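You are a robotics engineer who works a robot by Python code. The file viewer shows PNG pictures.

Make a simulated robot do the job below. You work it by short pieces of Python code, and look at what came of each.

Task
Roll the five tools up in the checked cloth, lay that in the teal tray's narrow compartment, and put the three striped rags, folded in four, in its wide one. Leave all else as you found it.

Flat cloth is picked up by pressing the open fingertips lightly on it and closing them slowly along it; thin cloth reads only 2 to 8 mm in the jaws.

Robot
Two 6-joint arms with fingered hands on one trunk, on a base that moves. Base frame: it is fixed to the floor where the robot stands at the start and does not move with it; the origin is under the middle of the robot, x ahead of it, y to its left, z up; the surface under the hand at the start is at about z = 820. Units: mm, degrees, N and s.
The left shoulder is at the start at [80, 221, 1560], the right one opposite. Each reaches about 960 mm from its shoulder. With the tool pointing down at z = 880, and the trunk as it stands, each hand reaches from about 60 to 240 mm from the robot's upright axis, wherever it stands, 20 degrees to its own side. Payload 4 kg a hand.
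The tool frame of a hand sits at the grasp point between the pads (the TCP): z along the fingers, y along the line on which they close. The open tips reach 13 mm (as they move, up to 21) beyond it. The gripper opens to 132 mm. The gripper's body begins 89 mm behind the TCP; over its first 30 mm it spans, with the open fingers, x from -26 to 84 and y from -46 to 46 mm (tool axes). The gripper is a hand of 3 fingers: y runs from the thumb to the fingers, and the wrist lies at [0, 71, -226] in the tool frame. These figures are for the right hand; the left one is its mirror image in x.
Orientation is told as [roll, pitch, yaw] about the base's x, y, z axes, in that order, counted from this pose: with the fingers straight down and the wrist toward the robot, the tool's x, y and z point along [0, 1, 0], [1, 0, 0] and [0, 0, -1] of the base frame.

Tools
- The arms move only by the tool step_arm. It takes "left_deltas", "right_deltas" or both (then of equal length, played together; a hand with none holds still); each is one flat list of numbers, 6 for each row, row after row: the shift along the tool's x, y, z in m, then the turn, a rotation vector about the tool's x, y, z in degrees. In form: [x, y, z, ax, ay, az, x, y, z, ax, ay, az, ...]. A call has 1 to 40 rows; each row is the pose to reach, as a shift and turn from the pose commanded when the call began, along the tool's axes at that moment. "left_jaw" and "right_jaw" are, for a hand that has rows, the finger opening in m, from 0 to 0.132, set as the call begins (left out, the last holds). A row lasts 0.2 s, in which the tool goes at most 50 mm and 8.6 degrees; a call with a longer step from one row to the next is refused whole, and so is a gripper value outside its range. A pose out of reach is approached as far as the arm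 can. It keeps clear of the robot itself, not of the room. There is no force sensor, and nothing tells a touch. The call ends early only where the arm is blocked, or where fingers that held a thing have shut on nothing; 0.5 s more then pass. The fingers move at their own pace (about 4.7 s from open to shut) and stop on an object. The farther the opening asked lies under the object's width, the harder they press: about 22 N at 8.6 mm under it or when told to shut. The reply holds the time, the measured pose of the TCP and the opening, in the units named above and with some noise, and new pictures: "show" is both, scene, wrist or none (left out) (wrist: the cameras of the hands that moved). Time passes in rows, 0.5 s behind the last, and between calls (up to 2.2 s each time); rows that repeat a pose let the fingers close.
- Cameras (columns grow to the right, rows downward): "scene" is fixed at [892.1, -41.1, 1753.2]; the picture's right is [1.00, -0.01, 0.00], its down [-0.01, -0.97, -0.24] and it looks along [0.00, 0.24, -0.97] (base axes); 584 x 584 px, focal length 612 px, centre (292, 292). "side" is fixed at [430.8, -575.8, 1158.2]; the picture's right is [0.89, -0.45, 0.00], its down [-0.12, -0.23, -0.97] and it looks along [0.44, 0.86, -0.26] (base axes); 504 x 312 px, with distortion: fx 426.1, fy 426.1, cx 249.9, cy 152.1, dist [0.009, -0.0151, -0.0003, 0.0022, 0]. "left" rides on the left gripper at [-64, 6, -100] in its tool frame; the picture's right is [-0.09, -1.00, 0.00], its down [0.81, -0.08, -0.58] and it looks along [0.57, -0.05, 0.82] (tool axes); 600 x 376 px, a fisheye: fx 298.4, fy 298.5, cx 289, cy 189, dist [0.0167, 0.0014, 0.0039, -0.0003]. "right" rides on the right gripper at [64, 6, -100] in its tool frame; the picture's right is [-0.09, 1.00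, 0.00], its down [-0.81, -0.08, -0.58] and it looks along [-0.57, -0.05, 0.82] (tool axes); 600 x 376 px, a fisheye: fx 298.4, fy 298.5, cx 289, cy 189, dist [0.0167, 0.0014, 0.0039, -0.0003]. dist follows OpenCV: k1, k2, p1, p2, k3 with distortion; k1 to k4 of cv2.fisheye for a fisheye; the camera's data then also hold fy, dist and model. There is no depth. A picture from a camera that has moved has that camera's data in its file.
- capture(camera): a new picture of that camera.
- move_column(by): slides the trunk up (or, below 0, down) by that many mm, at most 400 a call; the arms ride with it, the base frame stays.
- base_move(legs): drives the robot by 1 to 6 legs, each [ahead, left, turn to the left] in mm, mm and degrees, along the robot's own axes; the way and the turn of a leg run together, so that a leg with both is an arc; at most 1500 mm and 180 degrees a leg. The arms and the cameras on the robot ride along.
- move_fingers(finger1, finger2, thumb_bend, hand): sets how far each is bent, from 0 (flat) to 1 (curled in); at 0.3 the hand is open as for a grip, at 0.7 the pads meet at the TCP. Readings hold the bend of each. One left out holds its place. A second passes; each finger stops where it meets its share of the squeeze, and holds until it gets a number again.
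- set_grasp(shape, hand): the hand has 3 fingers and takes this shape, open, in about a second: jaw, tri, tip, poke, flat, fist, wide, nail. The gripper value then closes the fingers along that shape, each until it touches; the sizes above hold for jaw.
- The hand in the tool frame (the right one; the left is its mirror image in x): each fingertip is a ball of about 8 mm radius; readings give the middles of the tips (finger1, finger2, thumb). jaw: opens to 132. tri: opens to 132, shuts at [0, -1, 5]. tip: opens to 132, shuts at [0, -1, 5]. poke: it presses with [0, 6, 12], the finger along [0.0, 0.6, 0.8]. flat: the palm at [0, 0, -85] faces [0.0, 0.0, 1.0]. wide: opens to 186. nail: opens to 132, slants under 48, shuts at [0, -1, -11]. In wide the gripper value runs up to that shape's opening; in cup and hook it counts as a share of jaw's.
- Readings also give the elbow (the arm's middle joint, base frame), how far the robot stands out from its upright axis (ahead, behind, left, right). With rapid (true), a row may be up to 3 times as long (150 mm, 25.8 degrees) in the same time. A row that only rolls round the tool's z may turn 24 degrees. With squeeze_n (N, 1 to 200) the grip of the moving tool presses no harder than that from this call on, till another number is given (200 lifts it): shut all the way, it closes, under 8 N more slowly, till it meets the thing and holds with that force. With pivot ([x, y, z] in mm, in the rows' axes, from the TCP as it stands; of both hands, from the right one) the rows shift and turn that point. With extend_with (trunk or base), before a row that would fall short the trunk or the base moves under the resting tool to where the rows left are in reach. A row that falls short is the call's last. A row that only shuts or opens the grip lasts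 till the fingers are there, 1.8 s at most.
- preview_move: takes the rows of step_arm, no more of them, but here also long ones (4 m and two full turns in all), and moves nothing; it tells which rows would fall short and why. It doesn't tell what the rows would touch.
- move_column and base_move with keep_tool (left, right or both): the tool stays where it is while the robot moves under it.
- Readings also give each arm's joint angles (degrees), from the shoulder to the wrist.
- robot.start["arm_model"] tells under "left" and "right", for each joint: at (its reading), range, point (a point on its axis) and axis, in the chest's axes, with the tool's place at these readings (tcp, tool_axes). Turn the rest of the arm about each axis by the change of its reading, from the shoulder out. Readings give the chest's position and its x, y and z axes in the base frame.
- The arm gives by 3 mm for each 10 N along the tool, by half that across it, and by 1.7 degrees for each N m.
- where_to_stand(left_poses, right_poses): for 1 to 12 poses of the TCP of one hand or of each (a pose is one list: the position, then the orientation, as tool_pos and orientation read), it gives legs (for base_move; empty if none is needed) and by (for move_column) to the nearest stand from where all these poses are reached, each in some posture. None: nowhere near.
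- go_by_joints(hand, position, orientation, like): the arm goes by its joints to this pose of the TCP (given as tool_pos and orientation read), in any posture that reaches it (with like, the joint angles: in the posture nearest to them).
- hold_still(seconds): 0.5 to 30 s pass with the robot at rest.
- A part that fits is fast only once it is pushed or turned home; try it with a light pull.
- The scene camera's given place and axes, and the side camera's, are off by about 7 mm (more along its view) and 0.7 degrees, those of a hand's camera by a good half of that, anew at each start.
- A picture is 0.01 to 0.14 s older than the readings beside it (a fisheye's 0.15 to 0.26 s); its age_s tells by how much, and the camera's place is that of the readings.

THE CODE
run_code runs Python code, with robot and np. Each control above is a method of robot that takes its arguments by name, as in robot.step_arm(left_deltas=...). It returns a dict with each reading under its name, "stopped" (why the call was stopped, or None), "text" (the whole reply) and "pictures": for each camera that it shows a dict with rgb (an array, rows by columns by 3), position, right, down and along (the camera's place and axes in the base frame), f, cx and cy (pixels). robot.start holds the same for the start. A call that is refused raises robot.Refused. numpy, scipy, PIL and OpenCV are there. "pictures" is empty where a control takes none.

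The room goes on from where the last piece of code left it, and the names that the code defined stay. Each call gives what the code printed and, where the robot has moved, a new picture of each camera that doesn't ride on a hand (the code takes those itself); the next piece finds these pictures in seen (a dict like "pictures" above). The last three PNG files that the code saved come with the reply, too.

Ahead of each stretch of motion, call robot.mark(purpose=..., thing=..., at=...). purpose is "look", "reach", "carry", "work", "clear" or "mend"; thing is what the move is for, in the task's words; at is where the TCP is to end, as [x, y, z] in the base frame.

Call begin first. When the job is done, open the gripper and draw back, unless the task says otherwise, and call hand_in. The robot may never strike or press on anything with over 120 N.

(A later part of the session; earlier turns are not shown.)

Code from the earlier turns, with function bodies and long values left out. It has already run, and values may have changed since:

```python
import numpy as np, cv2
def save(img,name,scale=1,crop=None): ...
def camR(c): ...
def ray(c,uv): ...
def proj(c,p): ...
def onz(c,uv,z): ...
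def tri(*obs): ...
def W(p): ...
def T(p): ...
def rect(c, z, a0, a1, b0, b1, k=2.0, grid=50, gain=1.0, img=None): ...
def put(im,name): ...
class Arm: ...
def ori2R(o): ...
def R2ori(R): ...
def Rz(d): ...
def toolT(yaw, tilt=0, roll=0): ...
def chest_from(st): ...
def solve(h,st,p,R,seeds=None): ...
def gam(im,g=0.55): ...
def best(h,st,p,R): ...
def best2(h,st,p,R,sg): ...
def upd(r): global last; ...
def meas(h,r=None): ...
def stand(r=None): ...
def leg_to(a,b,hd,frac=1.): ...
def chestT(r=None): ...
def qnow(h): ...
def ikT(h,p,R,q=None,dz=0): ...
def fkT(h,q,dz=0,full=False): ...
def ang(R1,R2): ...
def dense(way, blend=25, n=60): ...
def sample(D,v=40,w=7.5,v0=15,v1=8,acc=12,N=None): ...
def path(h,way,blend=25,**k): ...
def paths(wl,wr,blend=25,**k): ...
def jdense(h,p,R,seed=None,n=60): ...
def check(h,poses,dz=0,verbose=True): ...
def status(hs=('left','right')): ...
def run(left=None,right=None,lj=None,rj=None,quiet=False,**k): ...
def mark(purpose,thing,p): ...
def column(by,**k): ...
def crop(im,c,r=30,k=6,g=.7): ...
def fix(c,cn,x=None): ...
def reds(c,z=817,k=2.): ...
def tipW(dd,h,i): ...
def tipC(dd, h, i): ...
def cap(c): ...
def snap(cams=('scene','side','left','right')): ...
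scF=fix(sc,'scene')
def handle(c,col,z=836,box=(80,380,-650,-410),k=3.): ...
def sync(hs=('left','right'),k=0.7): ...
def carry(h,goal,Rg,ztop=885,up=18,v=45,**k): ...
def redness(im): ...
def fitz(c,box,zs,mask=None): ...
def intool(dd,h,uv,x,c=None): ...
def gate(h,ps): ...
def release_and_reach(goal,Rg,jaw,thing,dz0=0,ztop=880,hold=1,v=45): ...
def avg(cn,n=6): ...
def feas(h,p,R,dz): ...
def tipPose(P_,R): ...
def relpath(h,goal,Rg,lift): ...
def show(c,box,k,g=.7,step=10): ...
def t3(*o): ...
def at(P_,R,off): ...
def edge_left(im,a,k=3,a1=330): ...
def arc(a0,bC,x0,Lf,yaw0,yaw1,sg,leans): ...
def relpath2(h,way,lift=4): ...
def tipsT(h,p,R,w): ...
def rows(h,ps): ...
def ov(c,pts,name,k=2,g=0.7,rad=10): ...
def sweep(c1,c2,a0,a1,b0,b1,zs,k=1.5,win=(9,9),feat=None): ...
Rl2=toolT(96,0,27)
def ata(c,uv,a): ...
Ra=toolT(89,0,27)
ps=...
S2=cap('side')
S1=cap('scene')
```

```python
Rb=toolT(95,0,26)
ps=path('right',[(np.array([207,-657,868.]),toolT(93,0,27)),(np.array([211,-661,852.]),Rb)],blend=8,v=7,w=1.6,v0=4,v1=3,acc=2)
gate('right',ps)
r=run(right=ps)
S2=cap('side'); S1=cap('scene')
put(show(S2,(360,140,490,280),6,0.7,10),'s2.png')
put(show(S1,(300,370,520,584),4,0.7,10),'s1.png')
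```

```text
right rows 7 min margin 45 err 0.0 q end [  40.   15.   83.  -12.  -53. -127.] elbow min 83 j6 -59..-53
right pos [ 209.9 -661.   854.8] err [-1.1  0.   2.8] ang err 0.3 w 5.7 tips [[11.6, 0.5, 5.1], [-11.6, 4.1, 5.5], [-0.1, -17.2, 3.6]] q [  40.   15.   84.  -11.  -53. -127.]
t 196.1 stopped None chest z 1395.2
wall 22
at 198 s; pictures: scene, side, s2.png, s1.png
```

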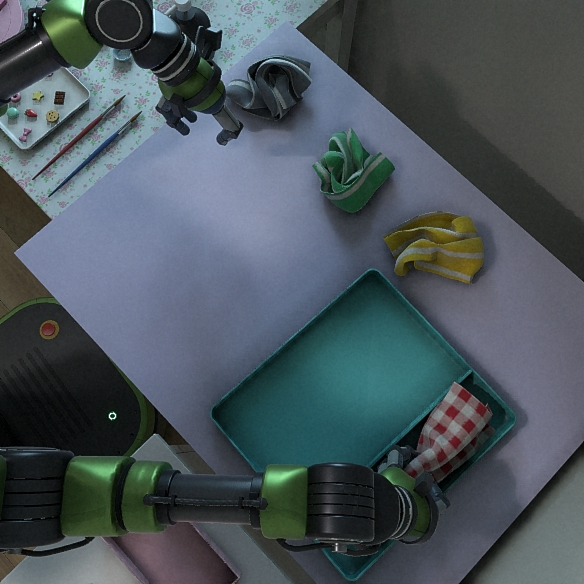

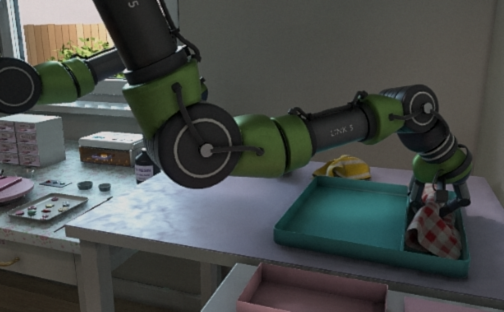

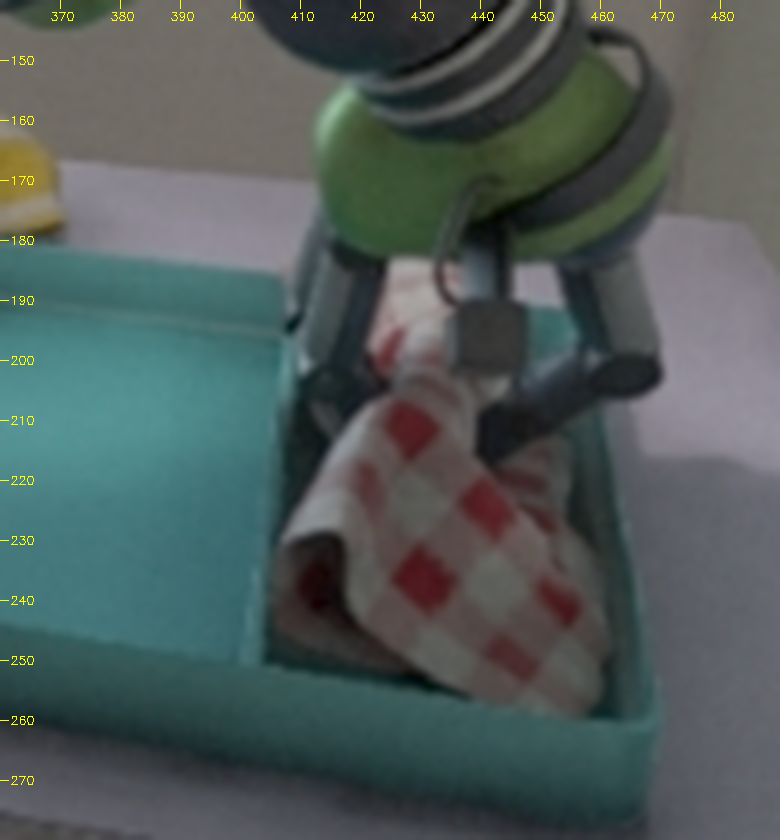

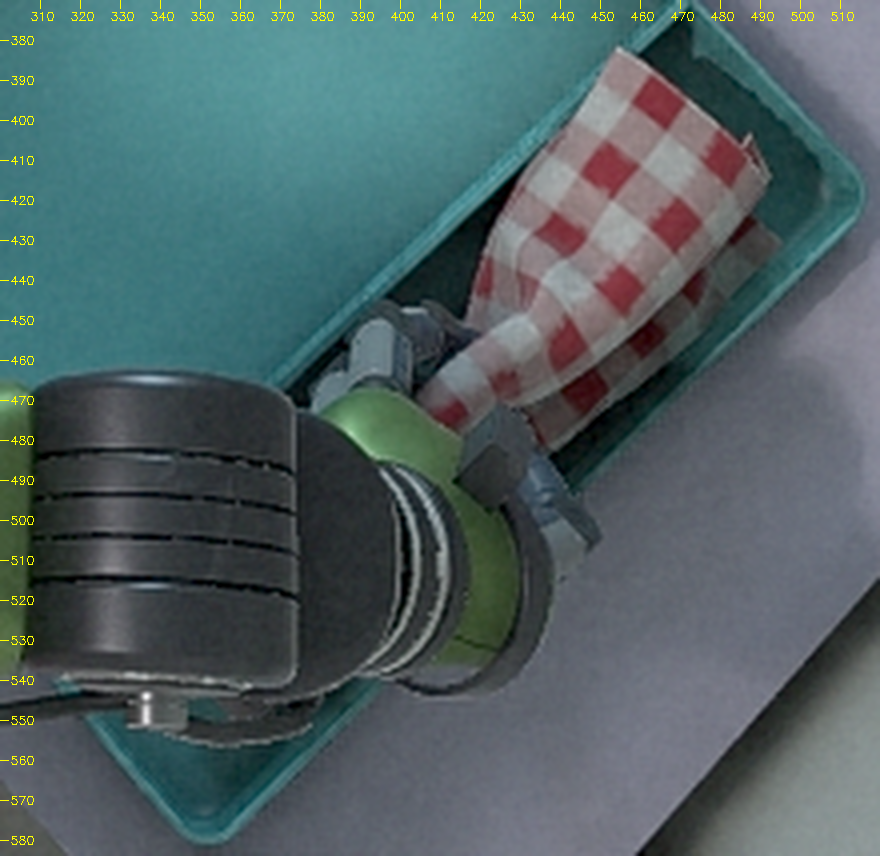

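```python
mark('clear','the roll of tools in the checked cloth',(205,-664,930))
ps=[(np.array([210.5,-662,856.]),Rb),(np.array([210.5,-663,857.]),Rb),(np.array([210.5,-664,858.]),Rb),(np.array([210.5,-664,859.]),Rb),(np.array([210.5,-664,860.]),Rb),(np.array([210.5,-664,862.]),Rb)]
r=run(right=ps,rj=42)
S2=cap('side'); S1=cap('scene'); R1=cap('right')
put(show(S2,(360,140,490,280),6,0.7,10),'s2.png')
put(show(S1,(300,370,520,584),4,0.7,10),'s1.png'); ov(R1,[],'r1.png')
```

```text
right pos [ 209.1 -663.3  862.5] err [-1.4  0.7  0.5] ang err 0.3 w 41.3 tips [[12.4, 29.0, 4.9], [-11.9, 28.9, 5.1], [-0.2, -30.5, 4.1]] q [  41.   15.   85.  -11.  -55. -128.]
t 200.3 stopped None chest z 1395.1
wall 28
at 201 s; pictures: scene, side, s2.png, s1.png, r1.png
```

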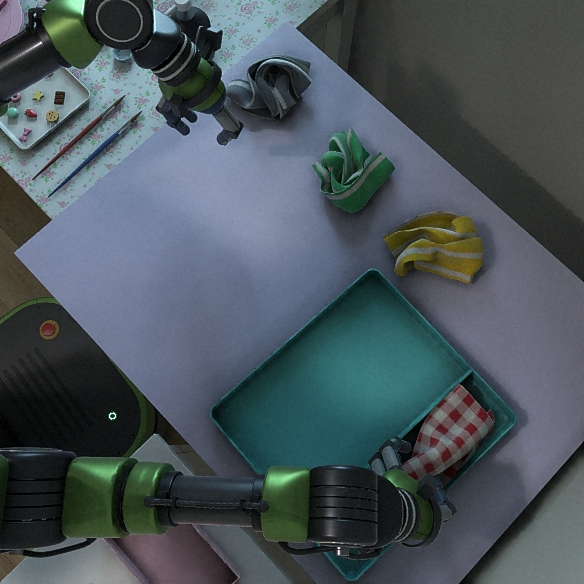

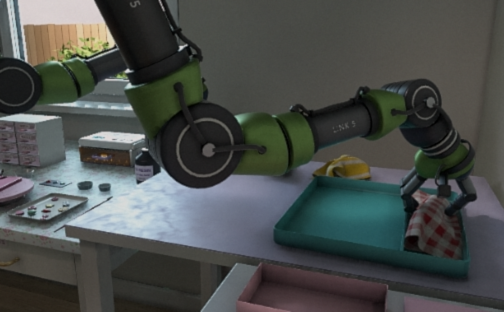

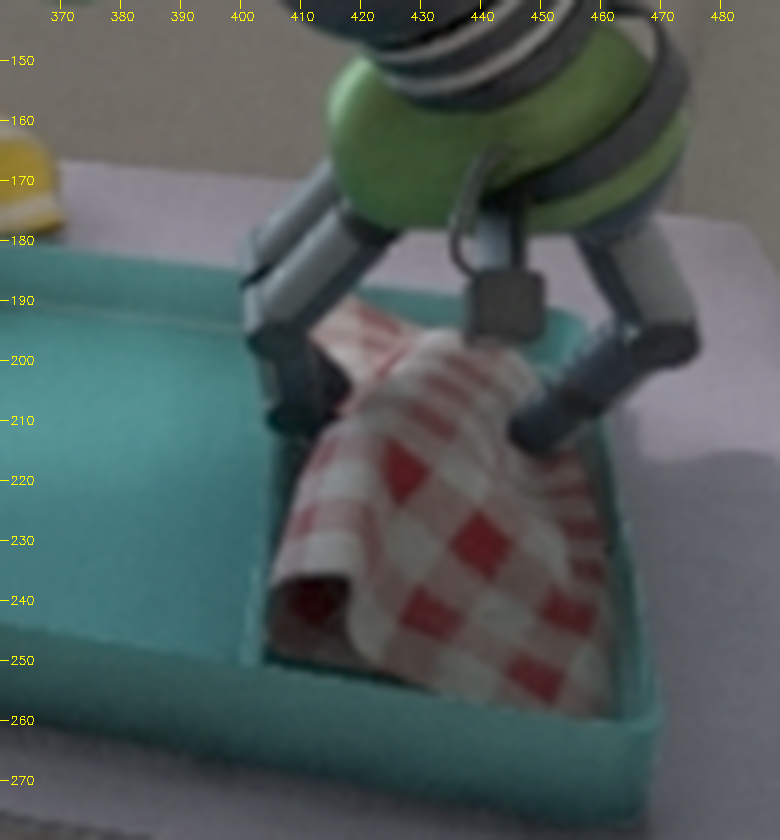

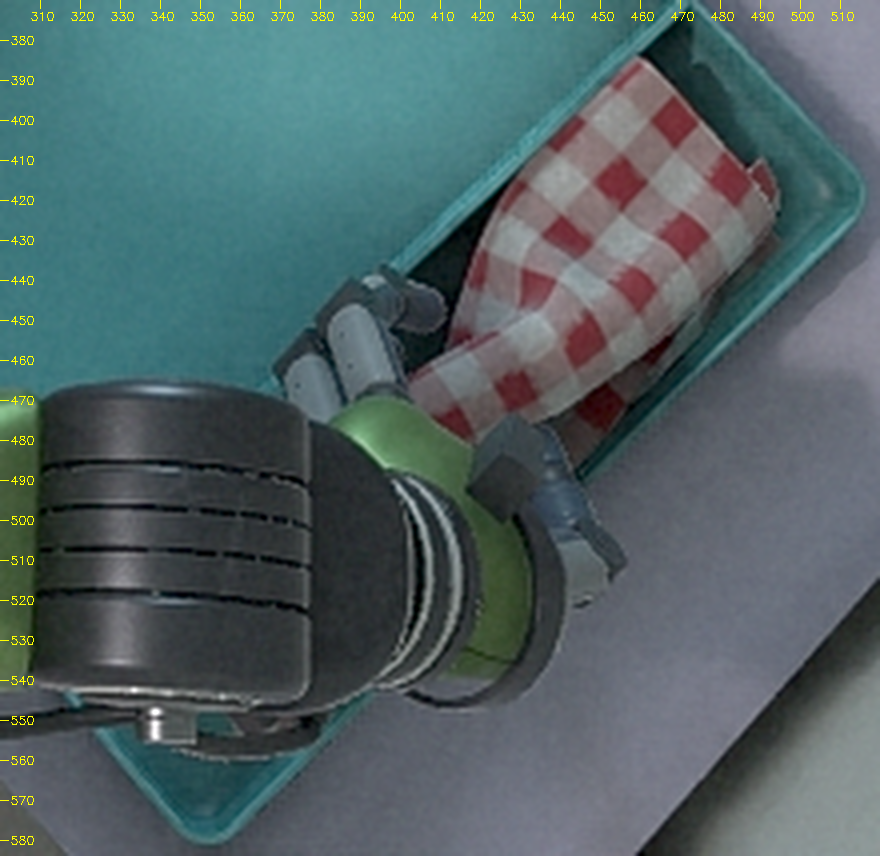

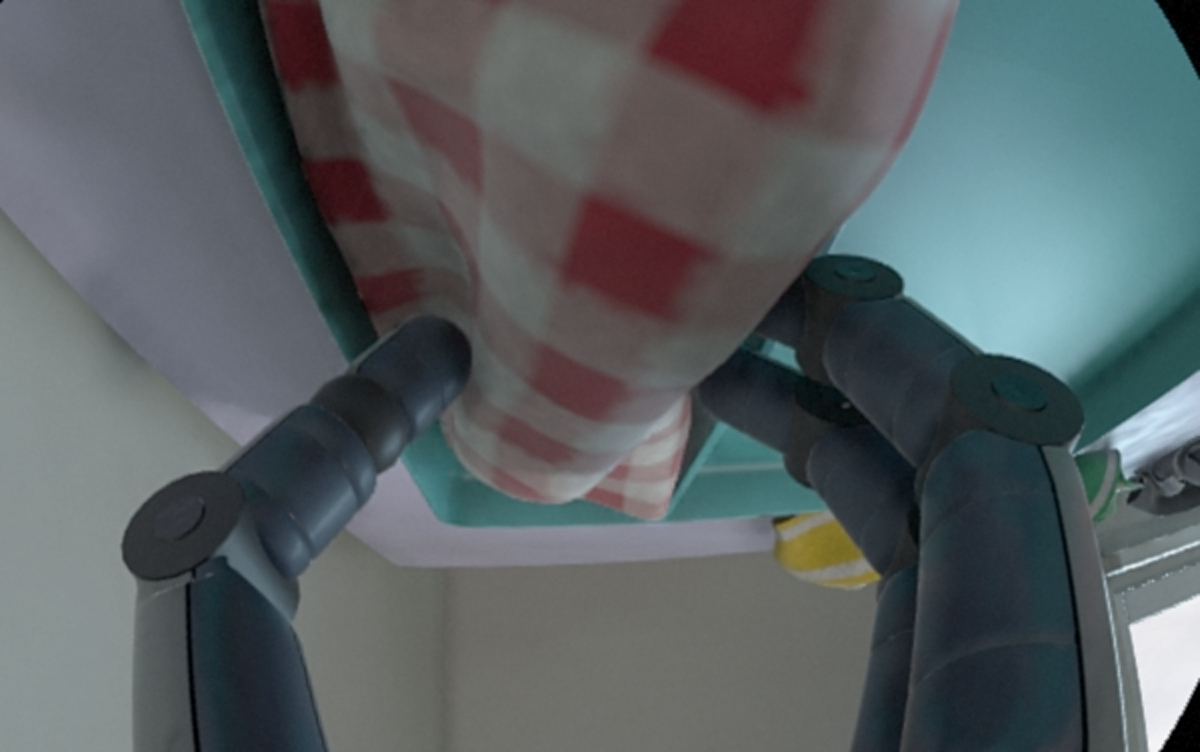

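```python
mark('clear','the roll of tools in the checked cloth',(215,-560,945))
ps=path('right',[(np.array([208,-664,905.]),Rb),(np.array([215,-560,945.]),toolT(92,0,16))],blend=25,v=26,w=5,v0=3,v1=8,acc=3)
gate('right',ps)
r=run(right=ps,rj=58)
```

```text
right rows 13 min margin 33 err 0.0 q end [  26.   14.  103.  -25.  -82. -122.] elbow min 84 j6 -82..-55
right pos [ 214.5 -559.4  945.7] err [-0.5  0.6  0.7] ang err 0.3 w 57.1 tips [[12.1, 35.9, 5.0], [-11.7, 36.5, 5.4], [0.0, -38.4, 4.4]] q [  26.   13.  104.  -25.  -82. -122.]
t 203.6 stopped None chest z 1395.1
wall 10
at 204 s; pictures: scene, side
```

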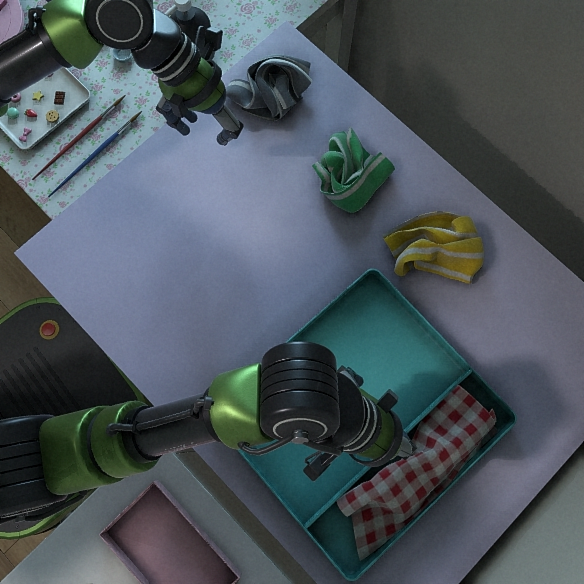

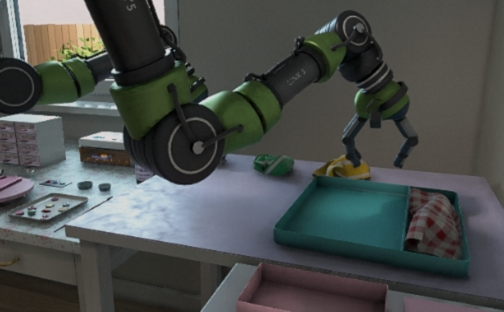

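```python
S2=avg('side',3); S1=avg('scene',3); R1=avg('right',2)
put(show(S2,(380,170,490,280),8,0.7,10),'s2.png')
put(rect(S1,850,20,400,-740,-560,3,20,1.6),'s1.png'); ov(R1,[],'r1.png')
```

```text
at 204 s; pictures: s2.png, s1.png, r1.png
```

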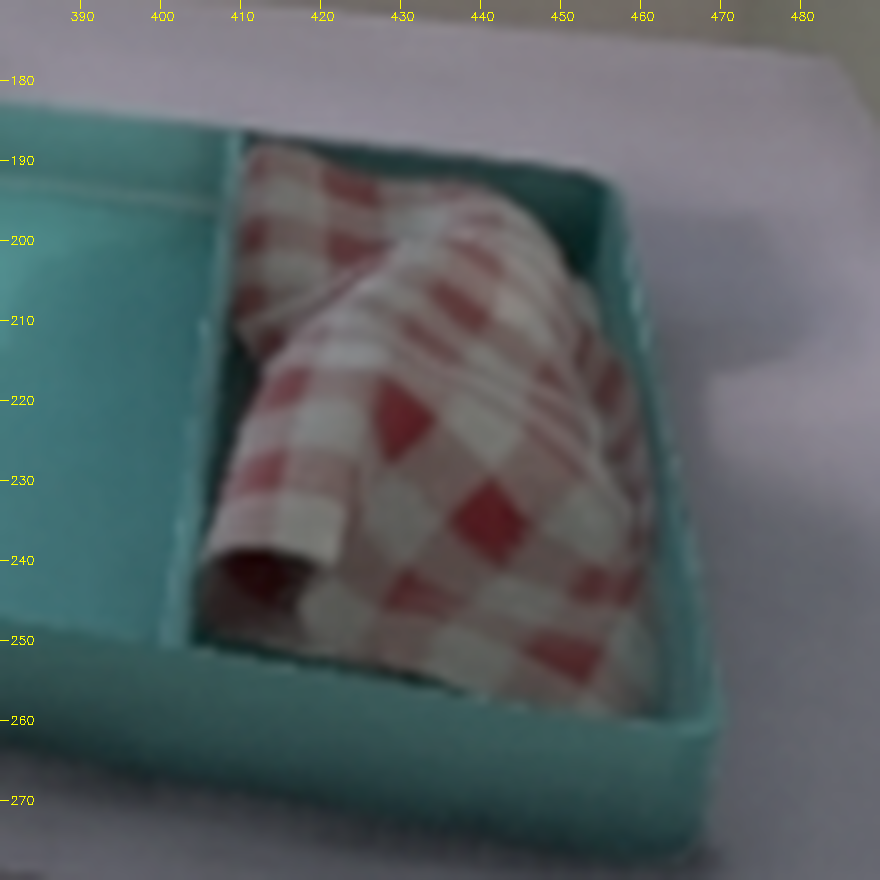

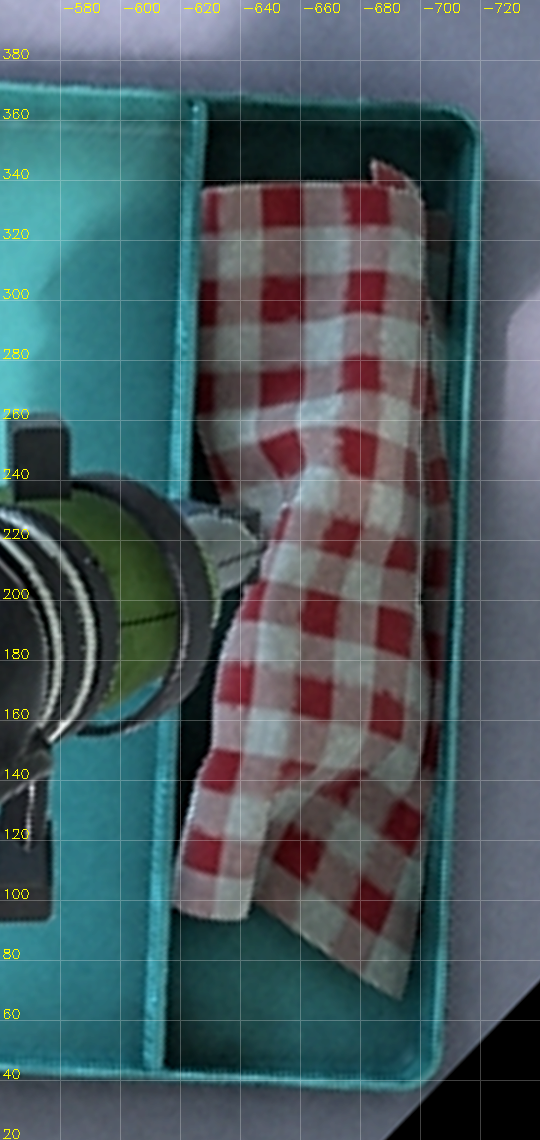

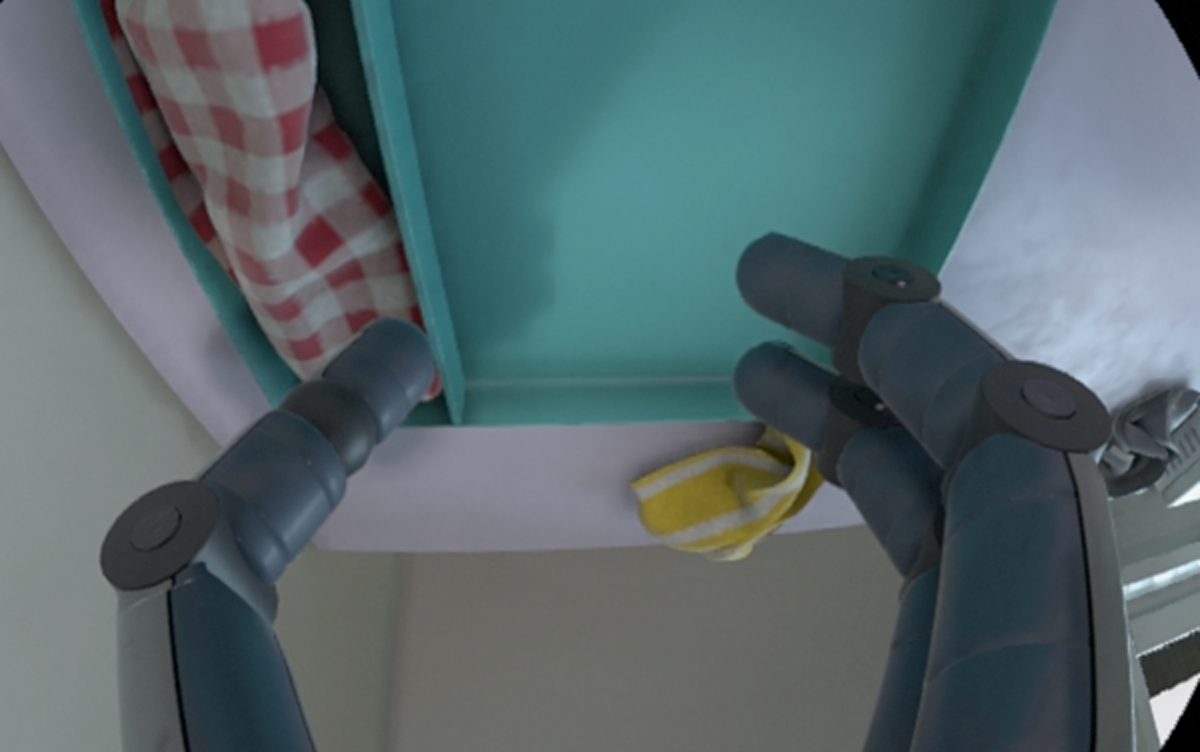

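```python
S1=avg('scene',12)
A=rect(S1,845,400,600,-160,10,5,0,1.9); B=rect(S1,845,380,580,-360,-190,5,0,1.7); C=rect(S1,845,380,580,-560,-380,5,0,1.7)
put(rect(S1,845,400,600,-160,10,5,20,1.9),'g1.png'); put(rect(S1,845,390,570,-360,-190,5,20,1.7),'g2.png'); put(rect(S1,845,380,580,-560,-380,5,20,1.7),'g3.png')
```

```text
at 204 s; pictures: g1.png, g2.png, g3.png
```

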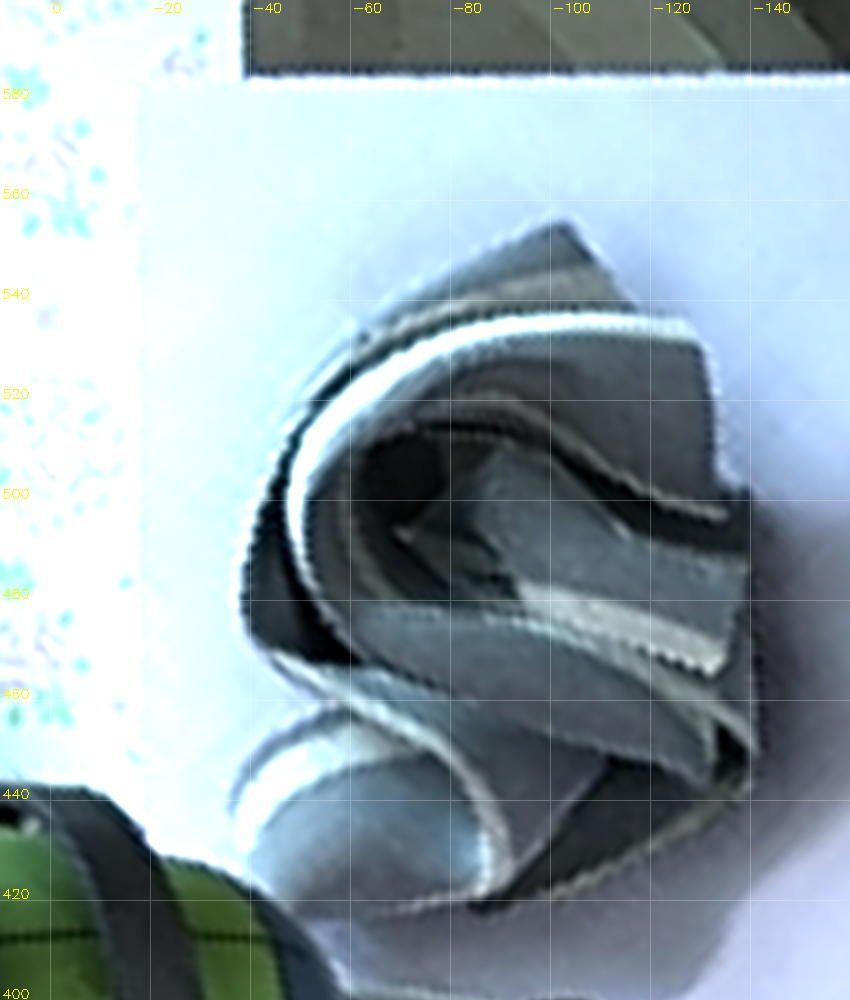

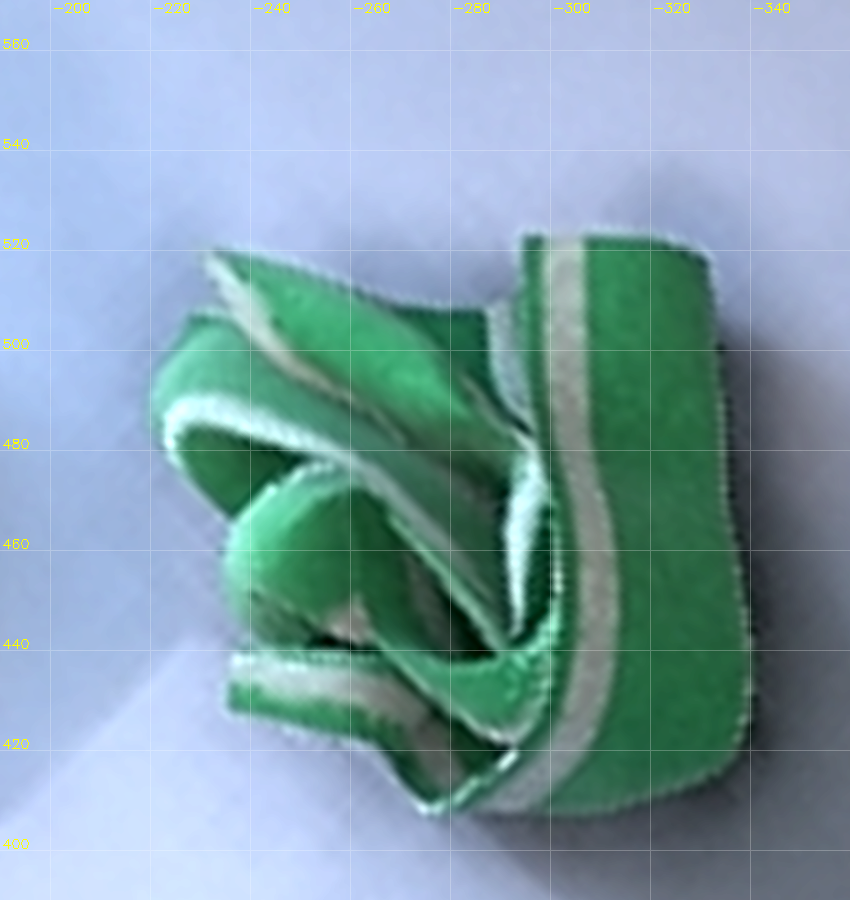

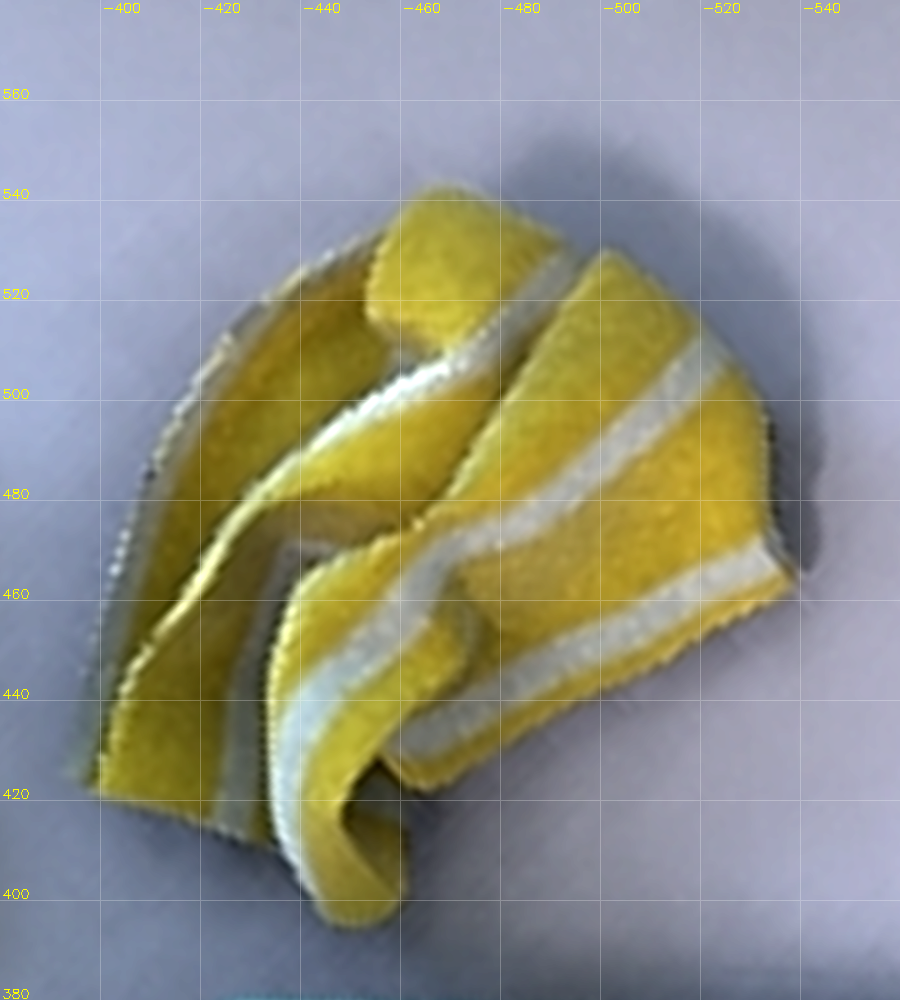

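```python
L1=avg('left',6); S2=avg('side',6)
put(show(S1,(305,120,405,220),9,0.7,5),'g1.png')
put(show(L1,(490,0,600,150),6,0.7,10),'g2.png')
put(show(S2,(245,145,305,185),15,0.7,5),'g3.png')
```

```text
at 204 s; pictures: g1.png, g2.png, g3.png
```

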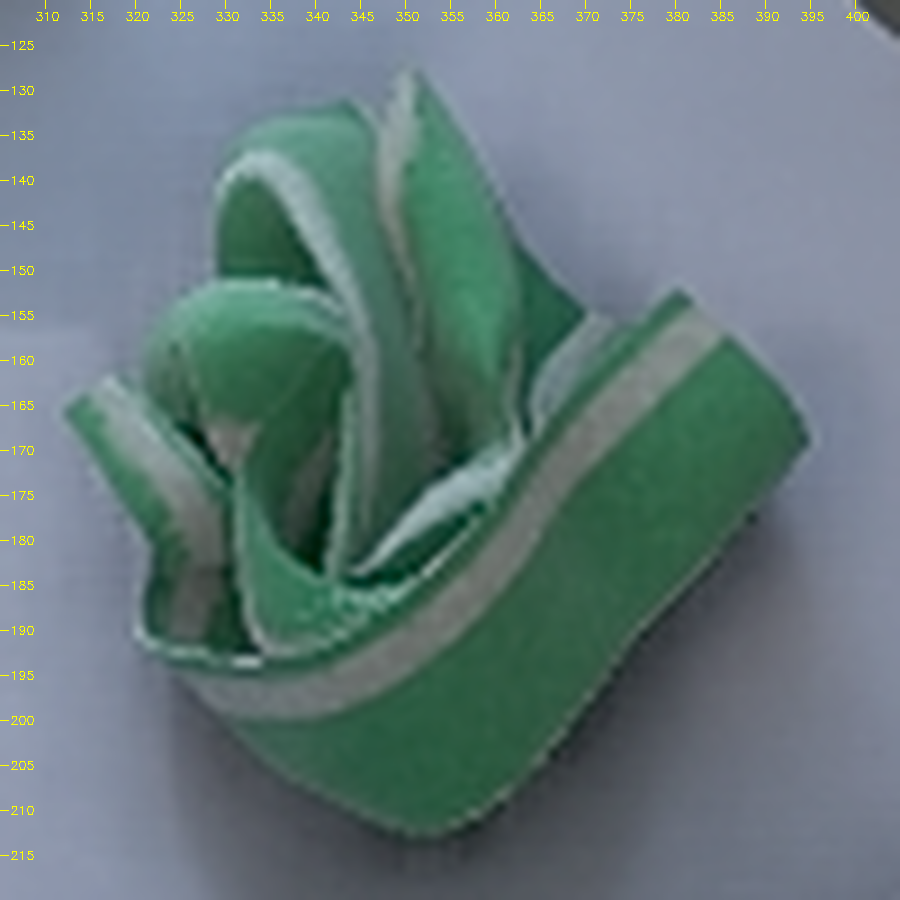

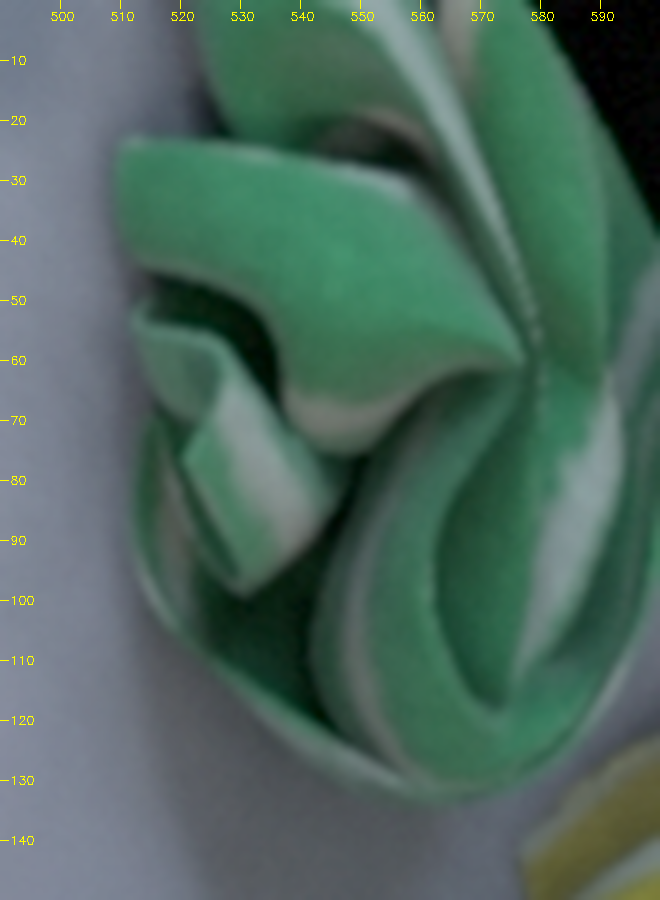

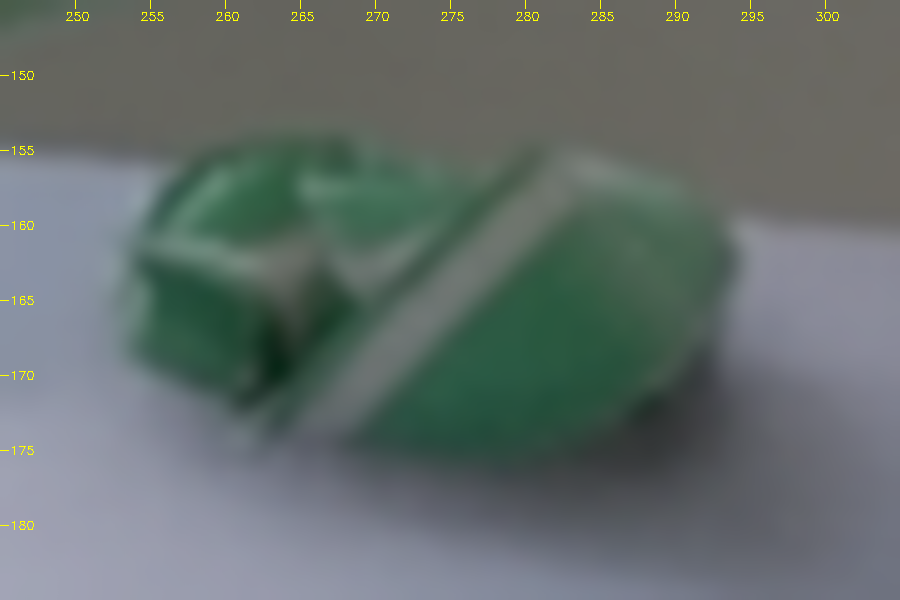

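```python
print(t3((S1,(380.3,152)),(S2,(281,155))), t3((S1,(395,169)),(S2,(294.3,162))), t3((S1,(320.5,191)),(S2,(262,174))),t3((S1,(312,166)),(S2,(253.5,162.5))))
print(t3((S1,(312,166)),(L1,(521,76))), t3((S1,(317,162)),(L1,(527,58))),t3((S1,(322,181)),(L1,(531,99))))
def fe(h,p,yaw,tilt=0,roll=0,dz=0):
    q,e=ikT(h,np.array(p,float),toolT(yaw,tilt,roll),[0,20,70,-30 if h=='right' else 30,-90,(-yaw if h=='right' else yaw+25)],dz)
    return '%d/%d/%d%s'%(q[2],q[4],q[5],'!' if e>1 else '')
for dz in (-100,-50,0,60):
    print('dz',dz)
    for nm,p in (('green',(508,-305,850)),('yel',(460,-525,840)),('yel2',(425,-400,840)),('greyN',(425,-50,840)),('greyF',(545,-103,840))):
        print(' ',nm,[fe('right',p,90,0,r_,dz) for r_ in (0,15,25,35)], [fe('left',p,90,0,-r_,dz) for r_ in (0,15,25,35)])
```

```text
(array([ 517.9, -294.9,  854.7]), [2.2, 2.2]) (array([ 521.8, -329.8,  837.1]), [0.3, 0.3]) (array([ 413.2, -270.8,  828. ]), [0.0, 0.0]) (array([ 425.3, -241. ,  853.5]), [2.3, 2.3])
(array([ 424.3, -239.8,  857.1]), [0.7, 0.7]) (array([ 437.2, -239.1,  853.2]), [1.7, 1.7]) (array([ 419.3, -266.9,  851.1]), [0.3, 0.3])
dz -100
  green ['2/-78/-78!', '12/-71/-70', '45/-75/-73', '56/-70/-69'] ['2/-56/110!', '31/-73/121!', '29/-83/127!', '30/-89/130!']
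  yel ['2/-66/-91!', '35/-67/-93', '52/-64/-92', '61/-57/-88'] ['3/-47/129!', '2/-57/131!', '2/-63/133!', '29/-75/143!']
  yel2 ['38/-87/-95', '63/-83/-92', '73/-77/-88', '79/-70/-82'] ['6/-51/119!', '2/-61/122!', '2/-68/125!', '29/-81/137!']
  greyN ['7/-93/-63!', '36/-94/-61', '51/-93/-58', '60/-89/-52'] ['50/-85/105', '2/-79/97!', '2/-86/103!', '30/-102/117!']
  greyF ['2/-87/-67!', '2/-76/-56!', '3/-71/-47!', '10/-67/-39!'] ['2/-65/94!', '30/-86/110!', '30/-93/114!', '29/-100/119!']
dz -50
  green ['30/-85/-85!', '2/-64/-64!', '32/-67/-66', '47/-64/-62'] ['31/-56/110!', '29/-73/122!', '30/-80/125!', '30/-86/129!']
  yel ['30/-73/-99!', '9/-53/-80!', '41/-56/-85', '52/-50/-81'] ['2/-44/129!', '2/-54/131!', '30/-64/139!', '30/-73/142!']
  yel2 ['19/-76/-86', '55/-77/-87', '65/-71/-83', '72/-64/-77'] ['2/-47/118!', '2/-58/121!', '30/-72/132!', '30/-79/135!']
  greyN ['2/-88/-59!', '15/-83/-51!', '40/-86/-51', '50/-84/-45'] ['40/-78/99', '30/-86/105!', '30/-93/110!', '30/-100/115!']
  greyF ['30/-93/-73!', '31/-80/-62!', '2/-67/-45!', '5/-63/-34!'] ['30/-72/101!', '30/-83/108!', '29/-90/112!', '30/-97/117!']
dz 0
  green ['30/-82/-83!', '30/-70/-72!', '23/-61/-60!', '30/-56/-51'] ['30/-59/115!', '30/-70/120!', '30/-77/124!', '30/-83/127!']
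  yel ['30/-70/-97!', '30/-57/-87!', '15/-43/-70', '37/-42/-72'] ['2/-41/129!', '31/-45/128!', '29/-65/139!', '30/-70/141!']
  yel2 ['30/-76/-87!', '44/-69/-81', '56/-64/-77', '63/-57/-70'] ['2/-43/117!', '31/-58/124!', '30/-70/131!', '30/-76/134!']
  greyN ['2/-84/-57!', '5/-77/-45!', '12/-74/-37', '36/-77/-36'] ['12/-65/86', '29/-83/102!', '30/-90/108!', '29/-97/113!']
  greyF ['29/-90/-71!', '30/-80/-62!', '2/-64/-43!', '2/-59/-31!'] ['30/-69/99!', '30/-80/107!', '29/-88/111!', '30/-94/115!']
dz 60
  green ['30/-78/-81!', '30/-66/-70!', '30/-58/-61!', '2/-44/-32!'] ['30/-55/115!', '30/-67/120!', '30/-74/123!', '29/-80/126!']
  yel ['30/-65/-96!', '30/-52/-86!', '2/-34/-62!', '6/-28/-46!'] ['2/-37/129!', '30/-56/137!', '30/-62/138!', '30/-67/140!']
  yel2 ['29/-72/-85!', '10/-54/-63!', '39/-55/-66', '47/-49/-59'] ['2/-39/118!', '29/-60/127!', '30/-66/130!', '29/-73/133!']
  greyN ['31/-88/-62!', '2/-72/-42!', '6/-68/-32!', '22/-69/-27!'] ['30/-67/91!', '30/-79/100!', '30/-86/105!', '30/-93/110!']
  greyF ['29/-87/-70!', '29/-76/-60!', '31/-62/-48!', '2/-56/-29!'] ['29/-65/98!', '30/-77/105!', '30/-84/109!', '30/-91/113!']
at 204 s; pictures: none, as the robot has not moved
```

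```python
for dz in (-120,-90,-60):
    print('dz',dz)
    print('  green',[fe('right',(508,-305,845),y,0,r_,dz) for y in (90,105) for r_ in (15,25)])
    print('  grey L',[fe('left',(425,-50,840),100,0,r_,dz) for r_ in (0,15,25)],[fe('left',(545,-103,836),100,0,r_,dz) for r_ in (15,25,35)])
    print('  R high',[fe('right',(330,-230,1100),y,0,r_,dz) for y in (90,120) for r_ in (25,40,55)])
    print('  R near low',[fe('right',(150,b,840),y,0,r_,dz) for b in (-100,-200) for y in (90,115) for r_ in (0,15)])
    print('  R near hi',[fe('right',(170,-120,1030),y,0,r_,dz) for y in (90,115) for r_ in (20,35,50)])
    print('  L far low',[fe('left',(330,b,836),y,0,0,dz) for b in (-100,-200,-280) for y in (90,120)])
    print('  L far hi',[fe('left',(340,-120,1030),y,0,r_,dz) for y in (90,115) for r_ in (0,15)])
    print('  R tent',[fe('right',(250,b,836),y,0,0,dz) for b in (-140,-200) for y in (160,172)])
    print('  R tray',[fe('right',(a,b,z),y,0,0,dz) for a in (130,290) for b,z in ((-470,950),(-560,845)) for y in (90,120)])
```

```text
dz -120
  green ['24/-76/-75', '48/-77/-75', '39/-71/-93', '54/-68/-91']
  grey L ['58/-84/116', '74/-77/113', '81/-71/110'] ['3/-47/94!', '26/-48/97', '43/-45/97']
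  R high ['108/-115/-110!', '118/-111/-100', '125/-99/-88', '115/-112/-127', '124/-103/-117', '130/-89/-107']
  R near low ['105/-115/-89!', '114/-115/-78!', '111/-115/-107!', '120/-108/-96', '113/-115/-100!', '122/-115/-88!', '118/-112/-117', '127/-100/-106']
  R near hi ['126/-115/-113!', '133/-115/-98!', '137/-114/-81', '134/-115/-123!', '142/-114/-109', '147/-99/-93!']
  L far low ['77/-92/119', '85/-79/146', '64/-82/122', '72/-72/153', '46/-72/123', '56/-63/156']
  L far hi ['84/-109/133', '97/-104/127', '90/-101/152', '99/-98/145']
  R tent ['106/-87/-147', '107/-84/-158', '109/-85/-153', '110/-83/-165']
  R tray ['124/-115/-139!', '129/-108/-158', '109/-97/-134', '114/-86/-160', '92/-110/-126', '99/-99/-148', '77/-91/-121', '84/-79/-148']
dz -90
  green ['2/-64/-64!', '42/-73/-71', '31/-66/-89', '50/-64/-88']
  grey L ['53/-80/113', '71/-73/111', '78/-67/107'] ['2/-45/93!', '13/-40/90!', '35/-40/93']
  R high ['108/-115/-107!', '118/-109/-97', '124/-96/-84', '115/-109/-125', '123/-99/-115', '129/-84/-105']
  R near low ['102/-115/-84!', '110/-115/-74!', '108/-115/-103!', '117/-104/-92', '110/-115/-95!', '119/-113/-84', '115/-108/-113', '124/-96/-103']
  R near hi ['125/-115/-106!', '132/-115/-91!', '136/-112/-75', '133/-115/-118!', '141/-110/-104', '145/-94/-88']
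  L far low ['74/-88/116', '82/-75/145', '60/-79/120', '69/-67/151', '40/-68/120', '52/-59/155']
  L far hi ['83/-106/131', '96/-101/125', '90/-98/151', '98/-94/144']
  R tent ['103/-83/-145', '104/-79/-156', '106/-81/-151', '107/-78/-164']
  R tray ['122/-113/-135', '128/-103/-156', '106/-93/-131', '111/-81/-158', '90/-107/-123', '98/-95/-147', '74/-88/-118', '81/-75/-147']
dz -60
  green ['2/-64/-64!', '34/-68/-67', '12/-57/-80', '43/-60/-84']
  grey L ['48/-76/110', '66/-69/108', '74/-63/105'] ['2/-42/92!', '3/-34/84!', '21/-32/84']
  R high ['108/-115/-104!', '117/-106/-93', '123/-93/-80', '115/-106/-123', '123/-95/-113', '127/-79/-104']
  R near low ['99/-115/-80!', '107/-115/-69!', '104/-111/-99', '113/-101/-89', '107/-115/-91!', '115/-109/-80', '112/-104/-110', '120/-92/-100']
  R near hi ['124/-115/-100!', '131/-115/-85!', '133/-110/-69', '132/-115/-113!', '139/-106/-99', '143/-89/-83']
  L far low ['70/-85/113', '78/-71/143', '55/-75/117', '64/-63/149', '32/-62/116', '46/-53/153']
  L far hi ['82/-103/129', '95/-98/123', '89/-95/149', '97/-91/144']
  R tent ['99/-78/-143', '101/-74/-155', '102/-76/-150', '104/-73/-163']
  R tray ['120/-110/-132', '125/-98/-154', '103/-89/-128', '107/-76/-157', '88/-104/-120', '96/-91/-145', '70/-84/-115', '78/-71/-145']
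at 204 s; pictures: none, as the robot has not moved
```

```python
Rg=toolT(92,0,25)
pin=np.array([502,-304,843.])
gp=tipPose(pin,Rg)[0]
mark('reach','the green striped rag',gp)
r=column(-70,keep_tool='both'); status(); 
sync(k=1.0)
pre=gp-Rg[:,2]*48
ps=path('right',[(np.array([400,-370,925.]),toolT(92,0,23)),(pre,Rg)],blend=60,v=42,v0=15,v1=8,acc=10)
gate('right',ps+[(gp,Rg)])
r=run(right=ps,rj=28)
R1=avg('right',3); S1=avg('scene',3)
ov(R1,tipsT('right',gp,Rg,28),'r1.png')
```

```text
left pos [ 329.4 -110.8  925.5] err [-0.6 -0.8  0.5] ang err 0.2 w 40.2 tips [[-12.0, 28.0, 4.8], [11.9, 28.0, 5.7], [-0.2, -28.8, 4.0]] q [-19.  31.  87.  27. -88. 141.]
right pos [ 214.2 -559.7  946.1] err [-0.8  0.3  1.1] ang err 0.2 w 57.1 tips [[12.1, 35.9, 5.0], [-11.7, 36.5, 5.4], [0.0, -38.4, 4.4]] q [  26.   18.  110.  -25.  -92. -127.]
t 205.5 stopped None chest z 1326.1
right rows 13 min margin 23 err 0.0 q end [ -7.  46.  44. -43. -71. -73.] elbow min 44 j6 -92..-71
right pos [ 480.2 -304.7  889.4] err [ 0.6  0.1 -1.6] ang err 0.5 w 26.1 tips [[12.0, 21.8, 5.8], [-12.2, 22.1, 6.3], [0.1, -22.4, 4.2]] q [ -7.  40.  62. -41. -80. -81.]
t 208.4 stopped None chest z 1326.1
wall 2
at 208 s; pictures: scene, side, r1.png
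```

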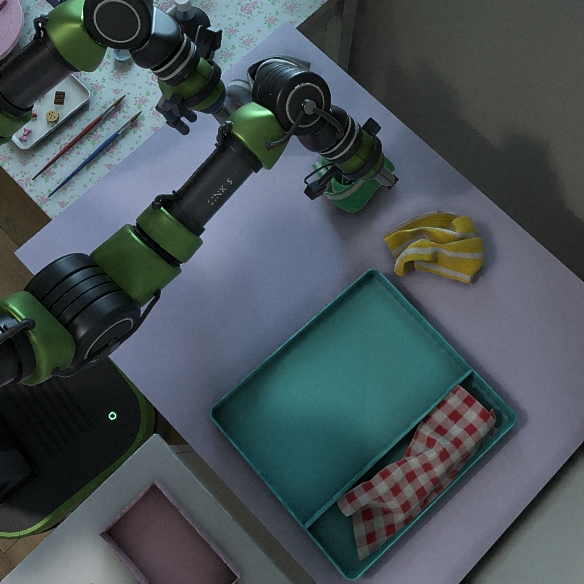

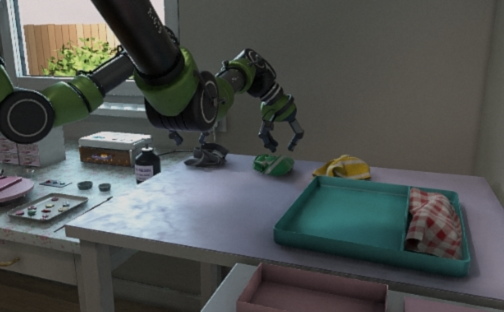

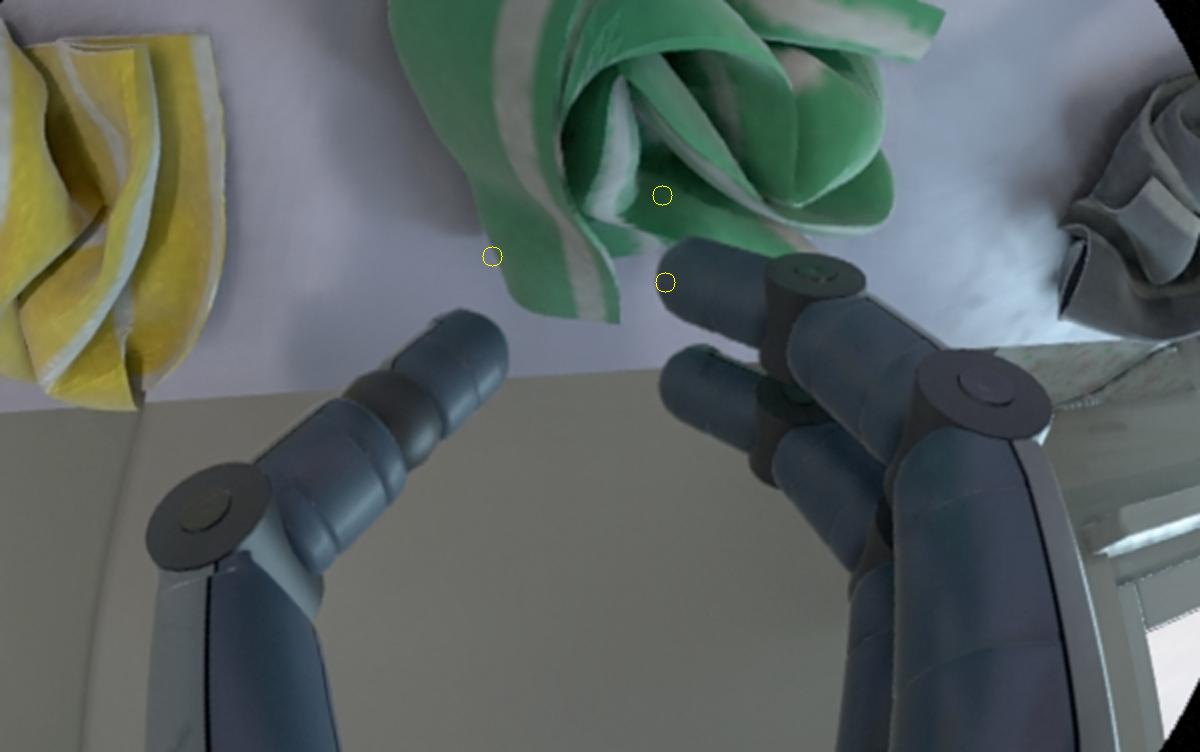

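```python
RG0=R1
put(show(R1,(180,0,480,180),4,0.7,10),'r1.png')
print('corner',t3((scF,(380.3,152)),(R1,(309.7,161.5))))
print('stripe end',t3((scF,(383.7,156)),(R1,(295.5,160))))
print('corner2',t3((scF,(312,166)),(R1,(472,6))), t3((scF,(317,162)),(R1,(460,29))))
print('inner stripe',t3((scF,(362,168)),(R1,(305,107))), t3((scF,(345,183.5)),(R1,(310,37))))
# edge line by epipolar crossing
def cross(c1,uv1,c2,poly):
    poly=np.array(poly,float); best=None
    for i in range(len(poly)-1):
        for t in np.linspace(0,1,30):
            u=poly[i]+t*(poly[i+1]-poly[i]); P_,e=t3((c1,uv1),(c2,tuple(u)))
            if best is None or e[0]<best[1]: best=(P_,e[0])
    return best
edge=[(380.3,152),(371,160),(364,168),(358,177),(352,185),(343,191),(333,193)]
for u in ((309,145),(303,125),(288,103),(280,70),(283,35)): print(u,cross(R1,u,scF,edge))
```

```text
corner (array([ 518.4, -295.7,  855.2]), [1.5, 1.5])
stripe end (array([ 518.4, -303.5,  853.5]), [1.8, 1.8])
corner2 (array([ 424.6, -240.9,  860.1]), [2.0, 2.0]) (array([ 434.5, -242. ,  860.1]), [1.8, 1.8])
inner stripe (array([ 476.9, -296.7,  857.3]), [0.0, 0.0]) (array([ 438.3, -296.5,  863.8]), [1.8, 1.8])
(309, 145) (array([ 524.2, -293.5,  840.2]), 0.0)
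(303, 125) (array([ 489.4, -297.6,  856.1]), 0.0)
(288, 103) (array([ 465.9, -303.3,  866.1]), 0.1)
(280, 70) (array([ 453.5, -305.3,  862.1]), 0.1)
(283, 35) (array([ 447.5, -303.5,  848.5]), 0.1)
at 208 s; pictures: r1.png
```

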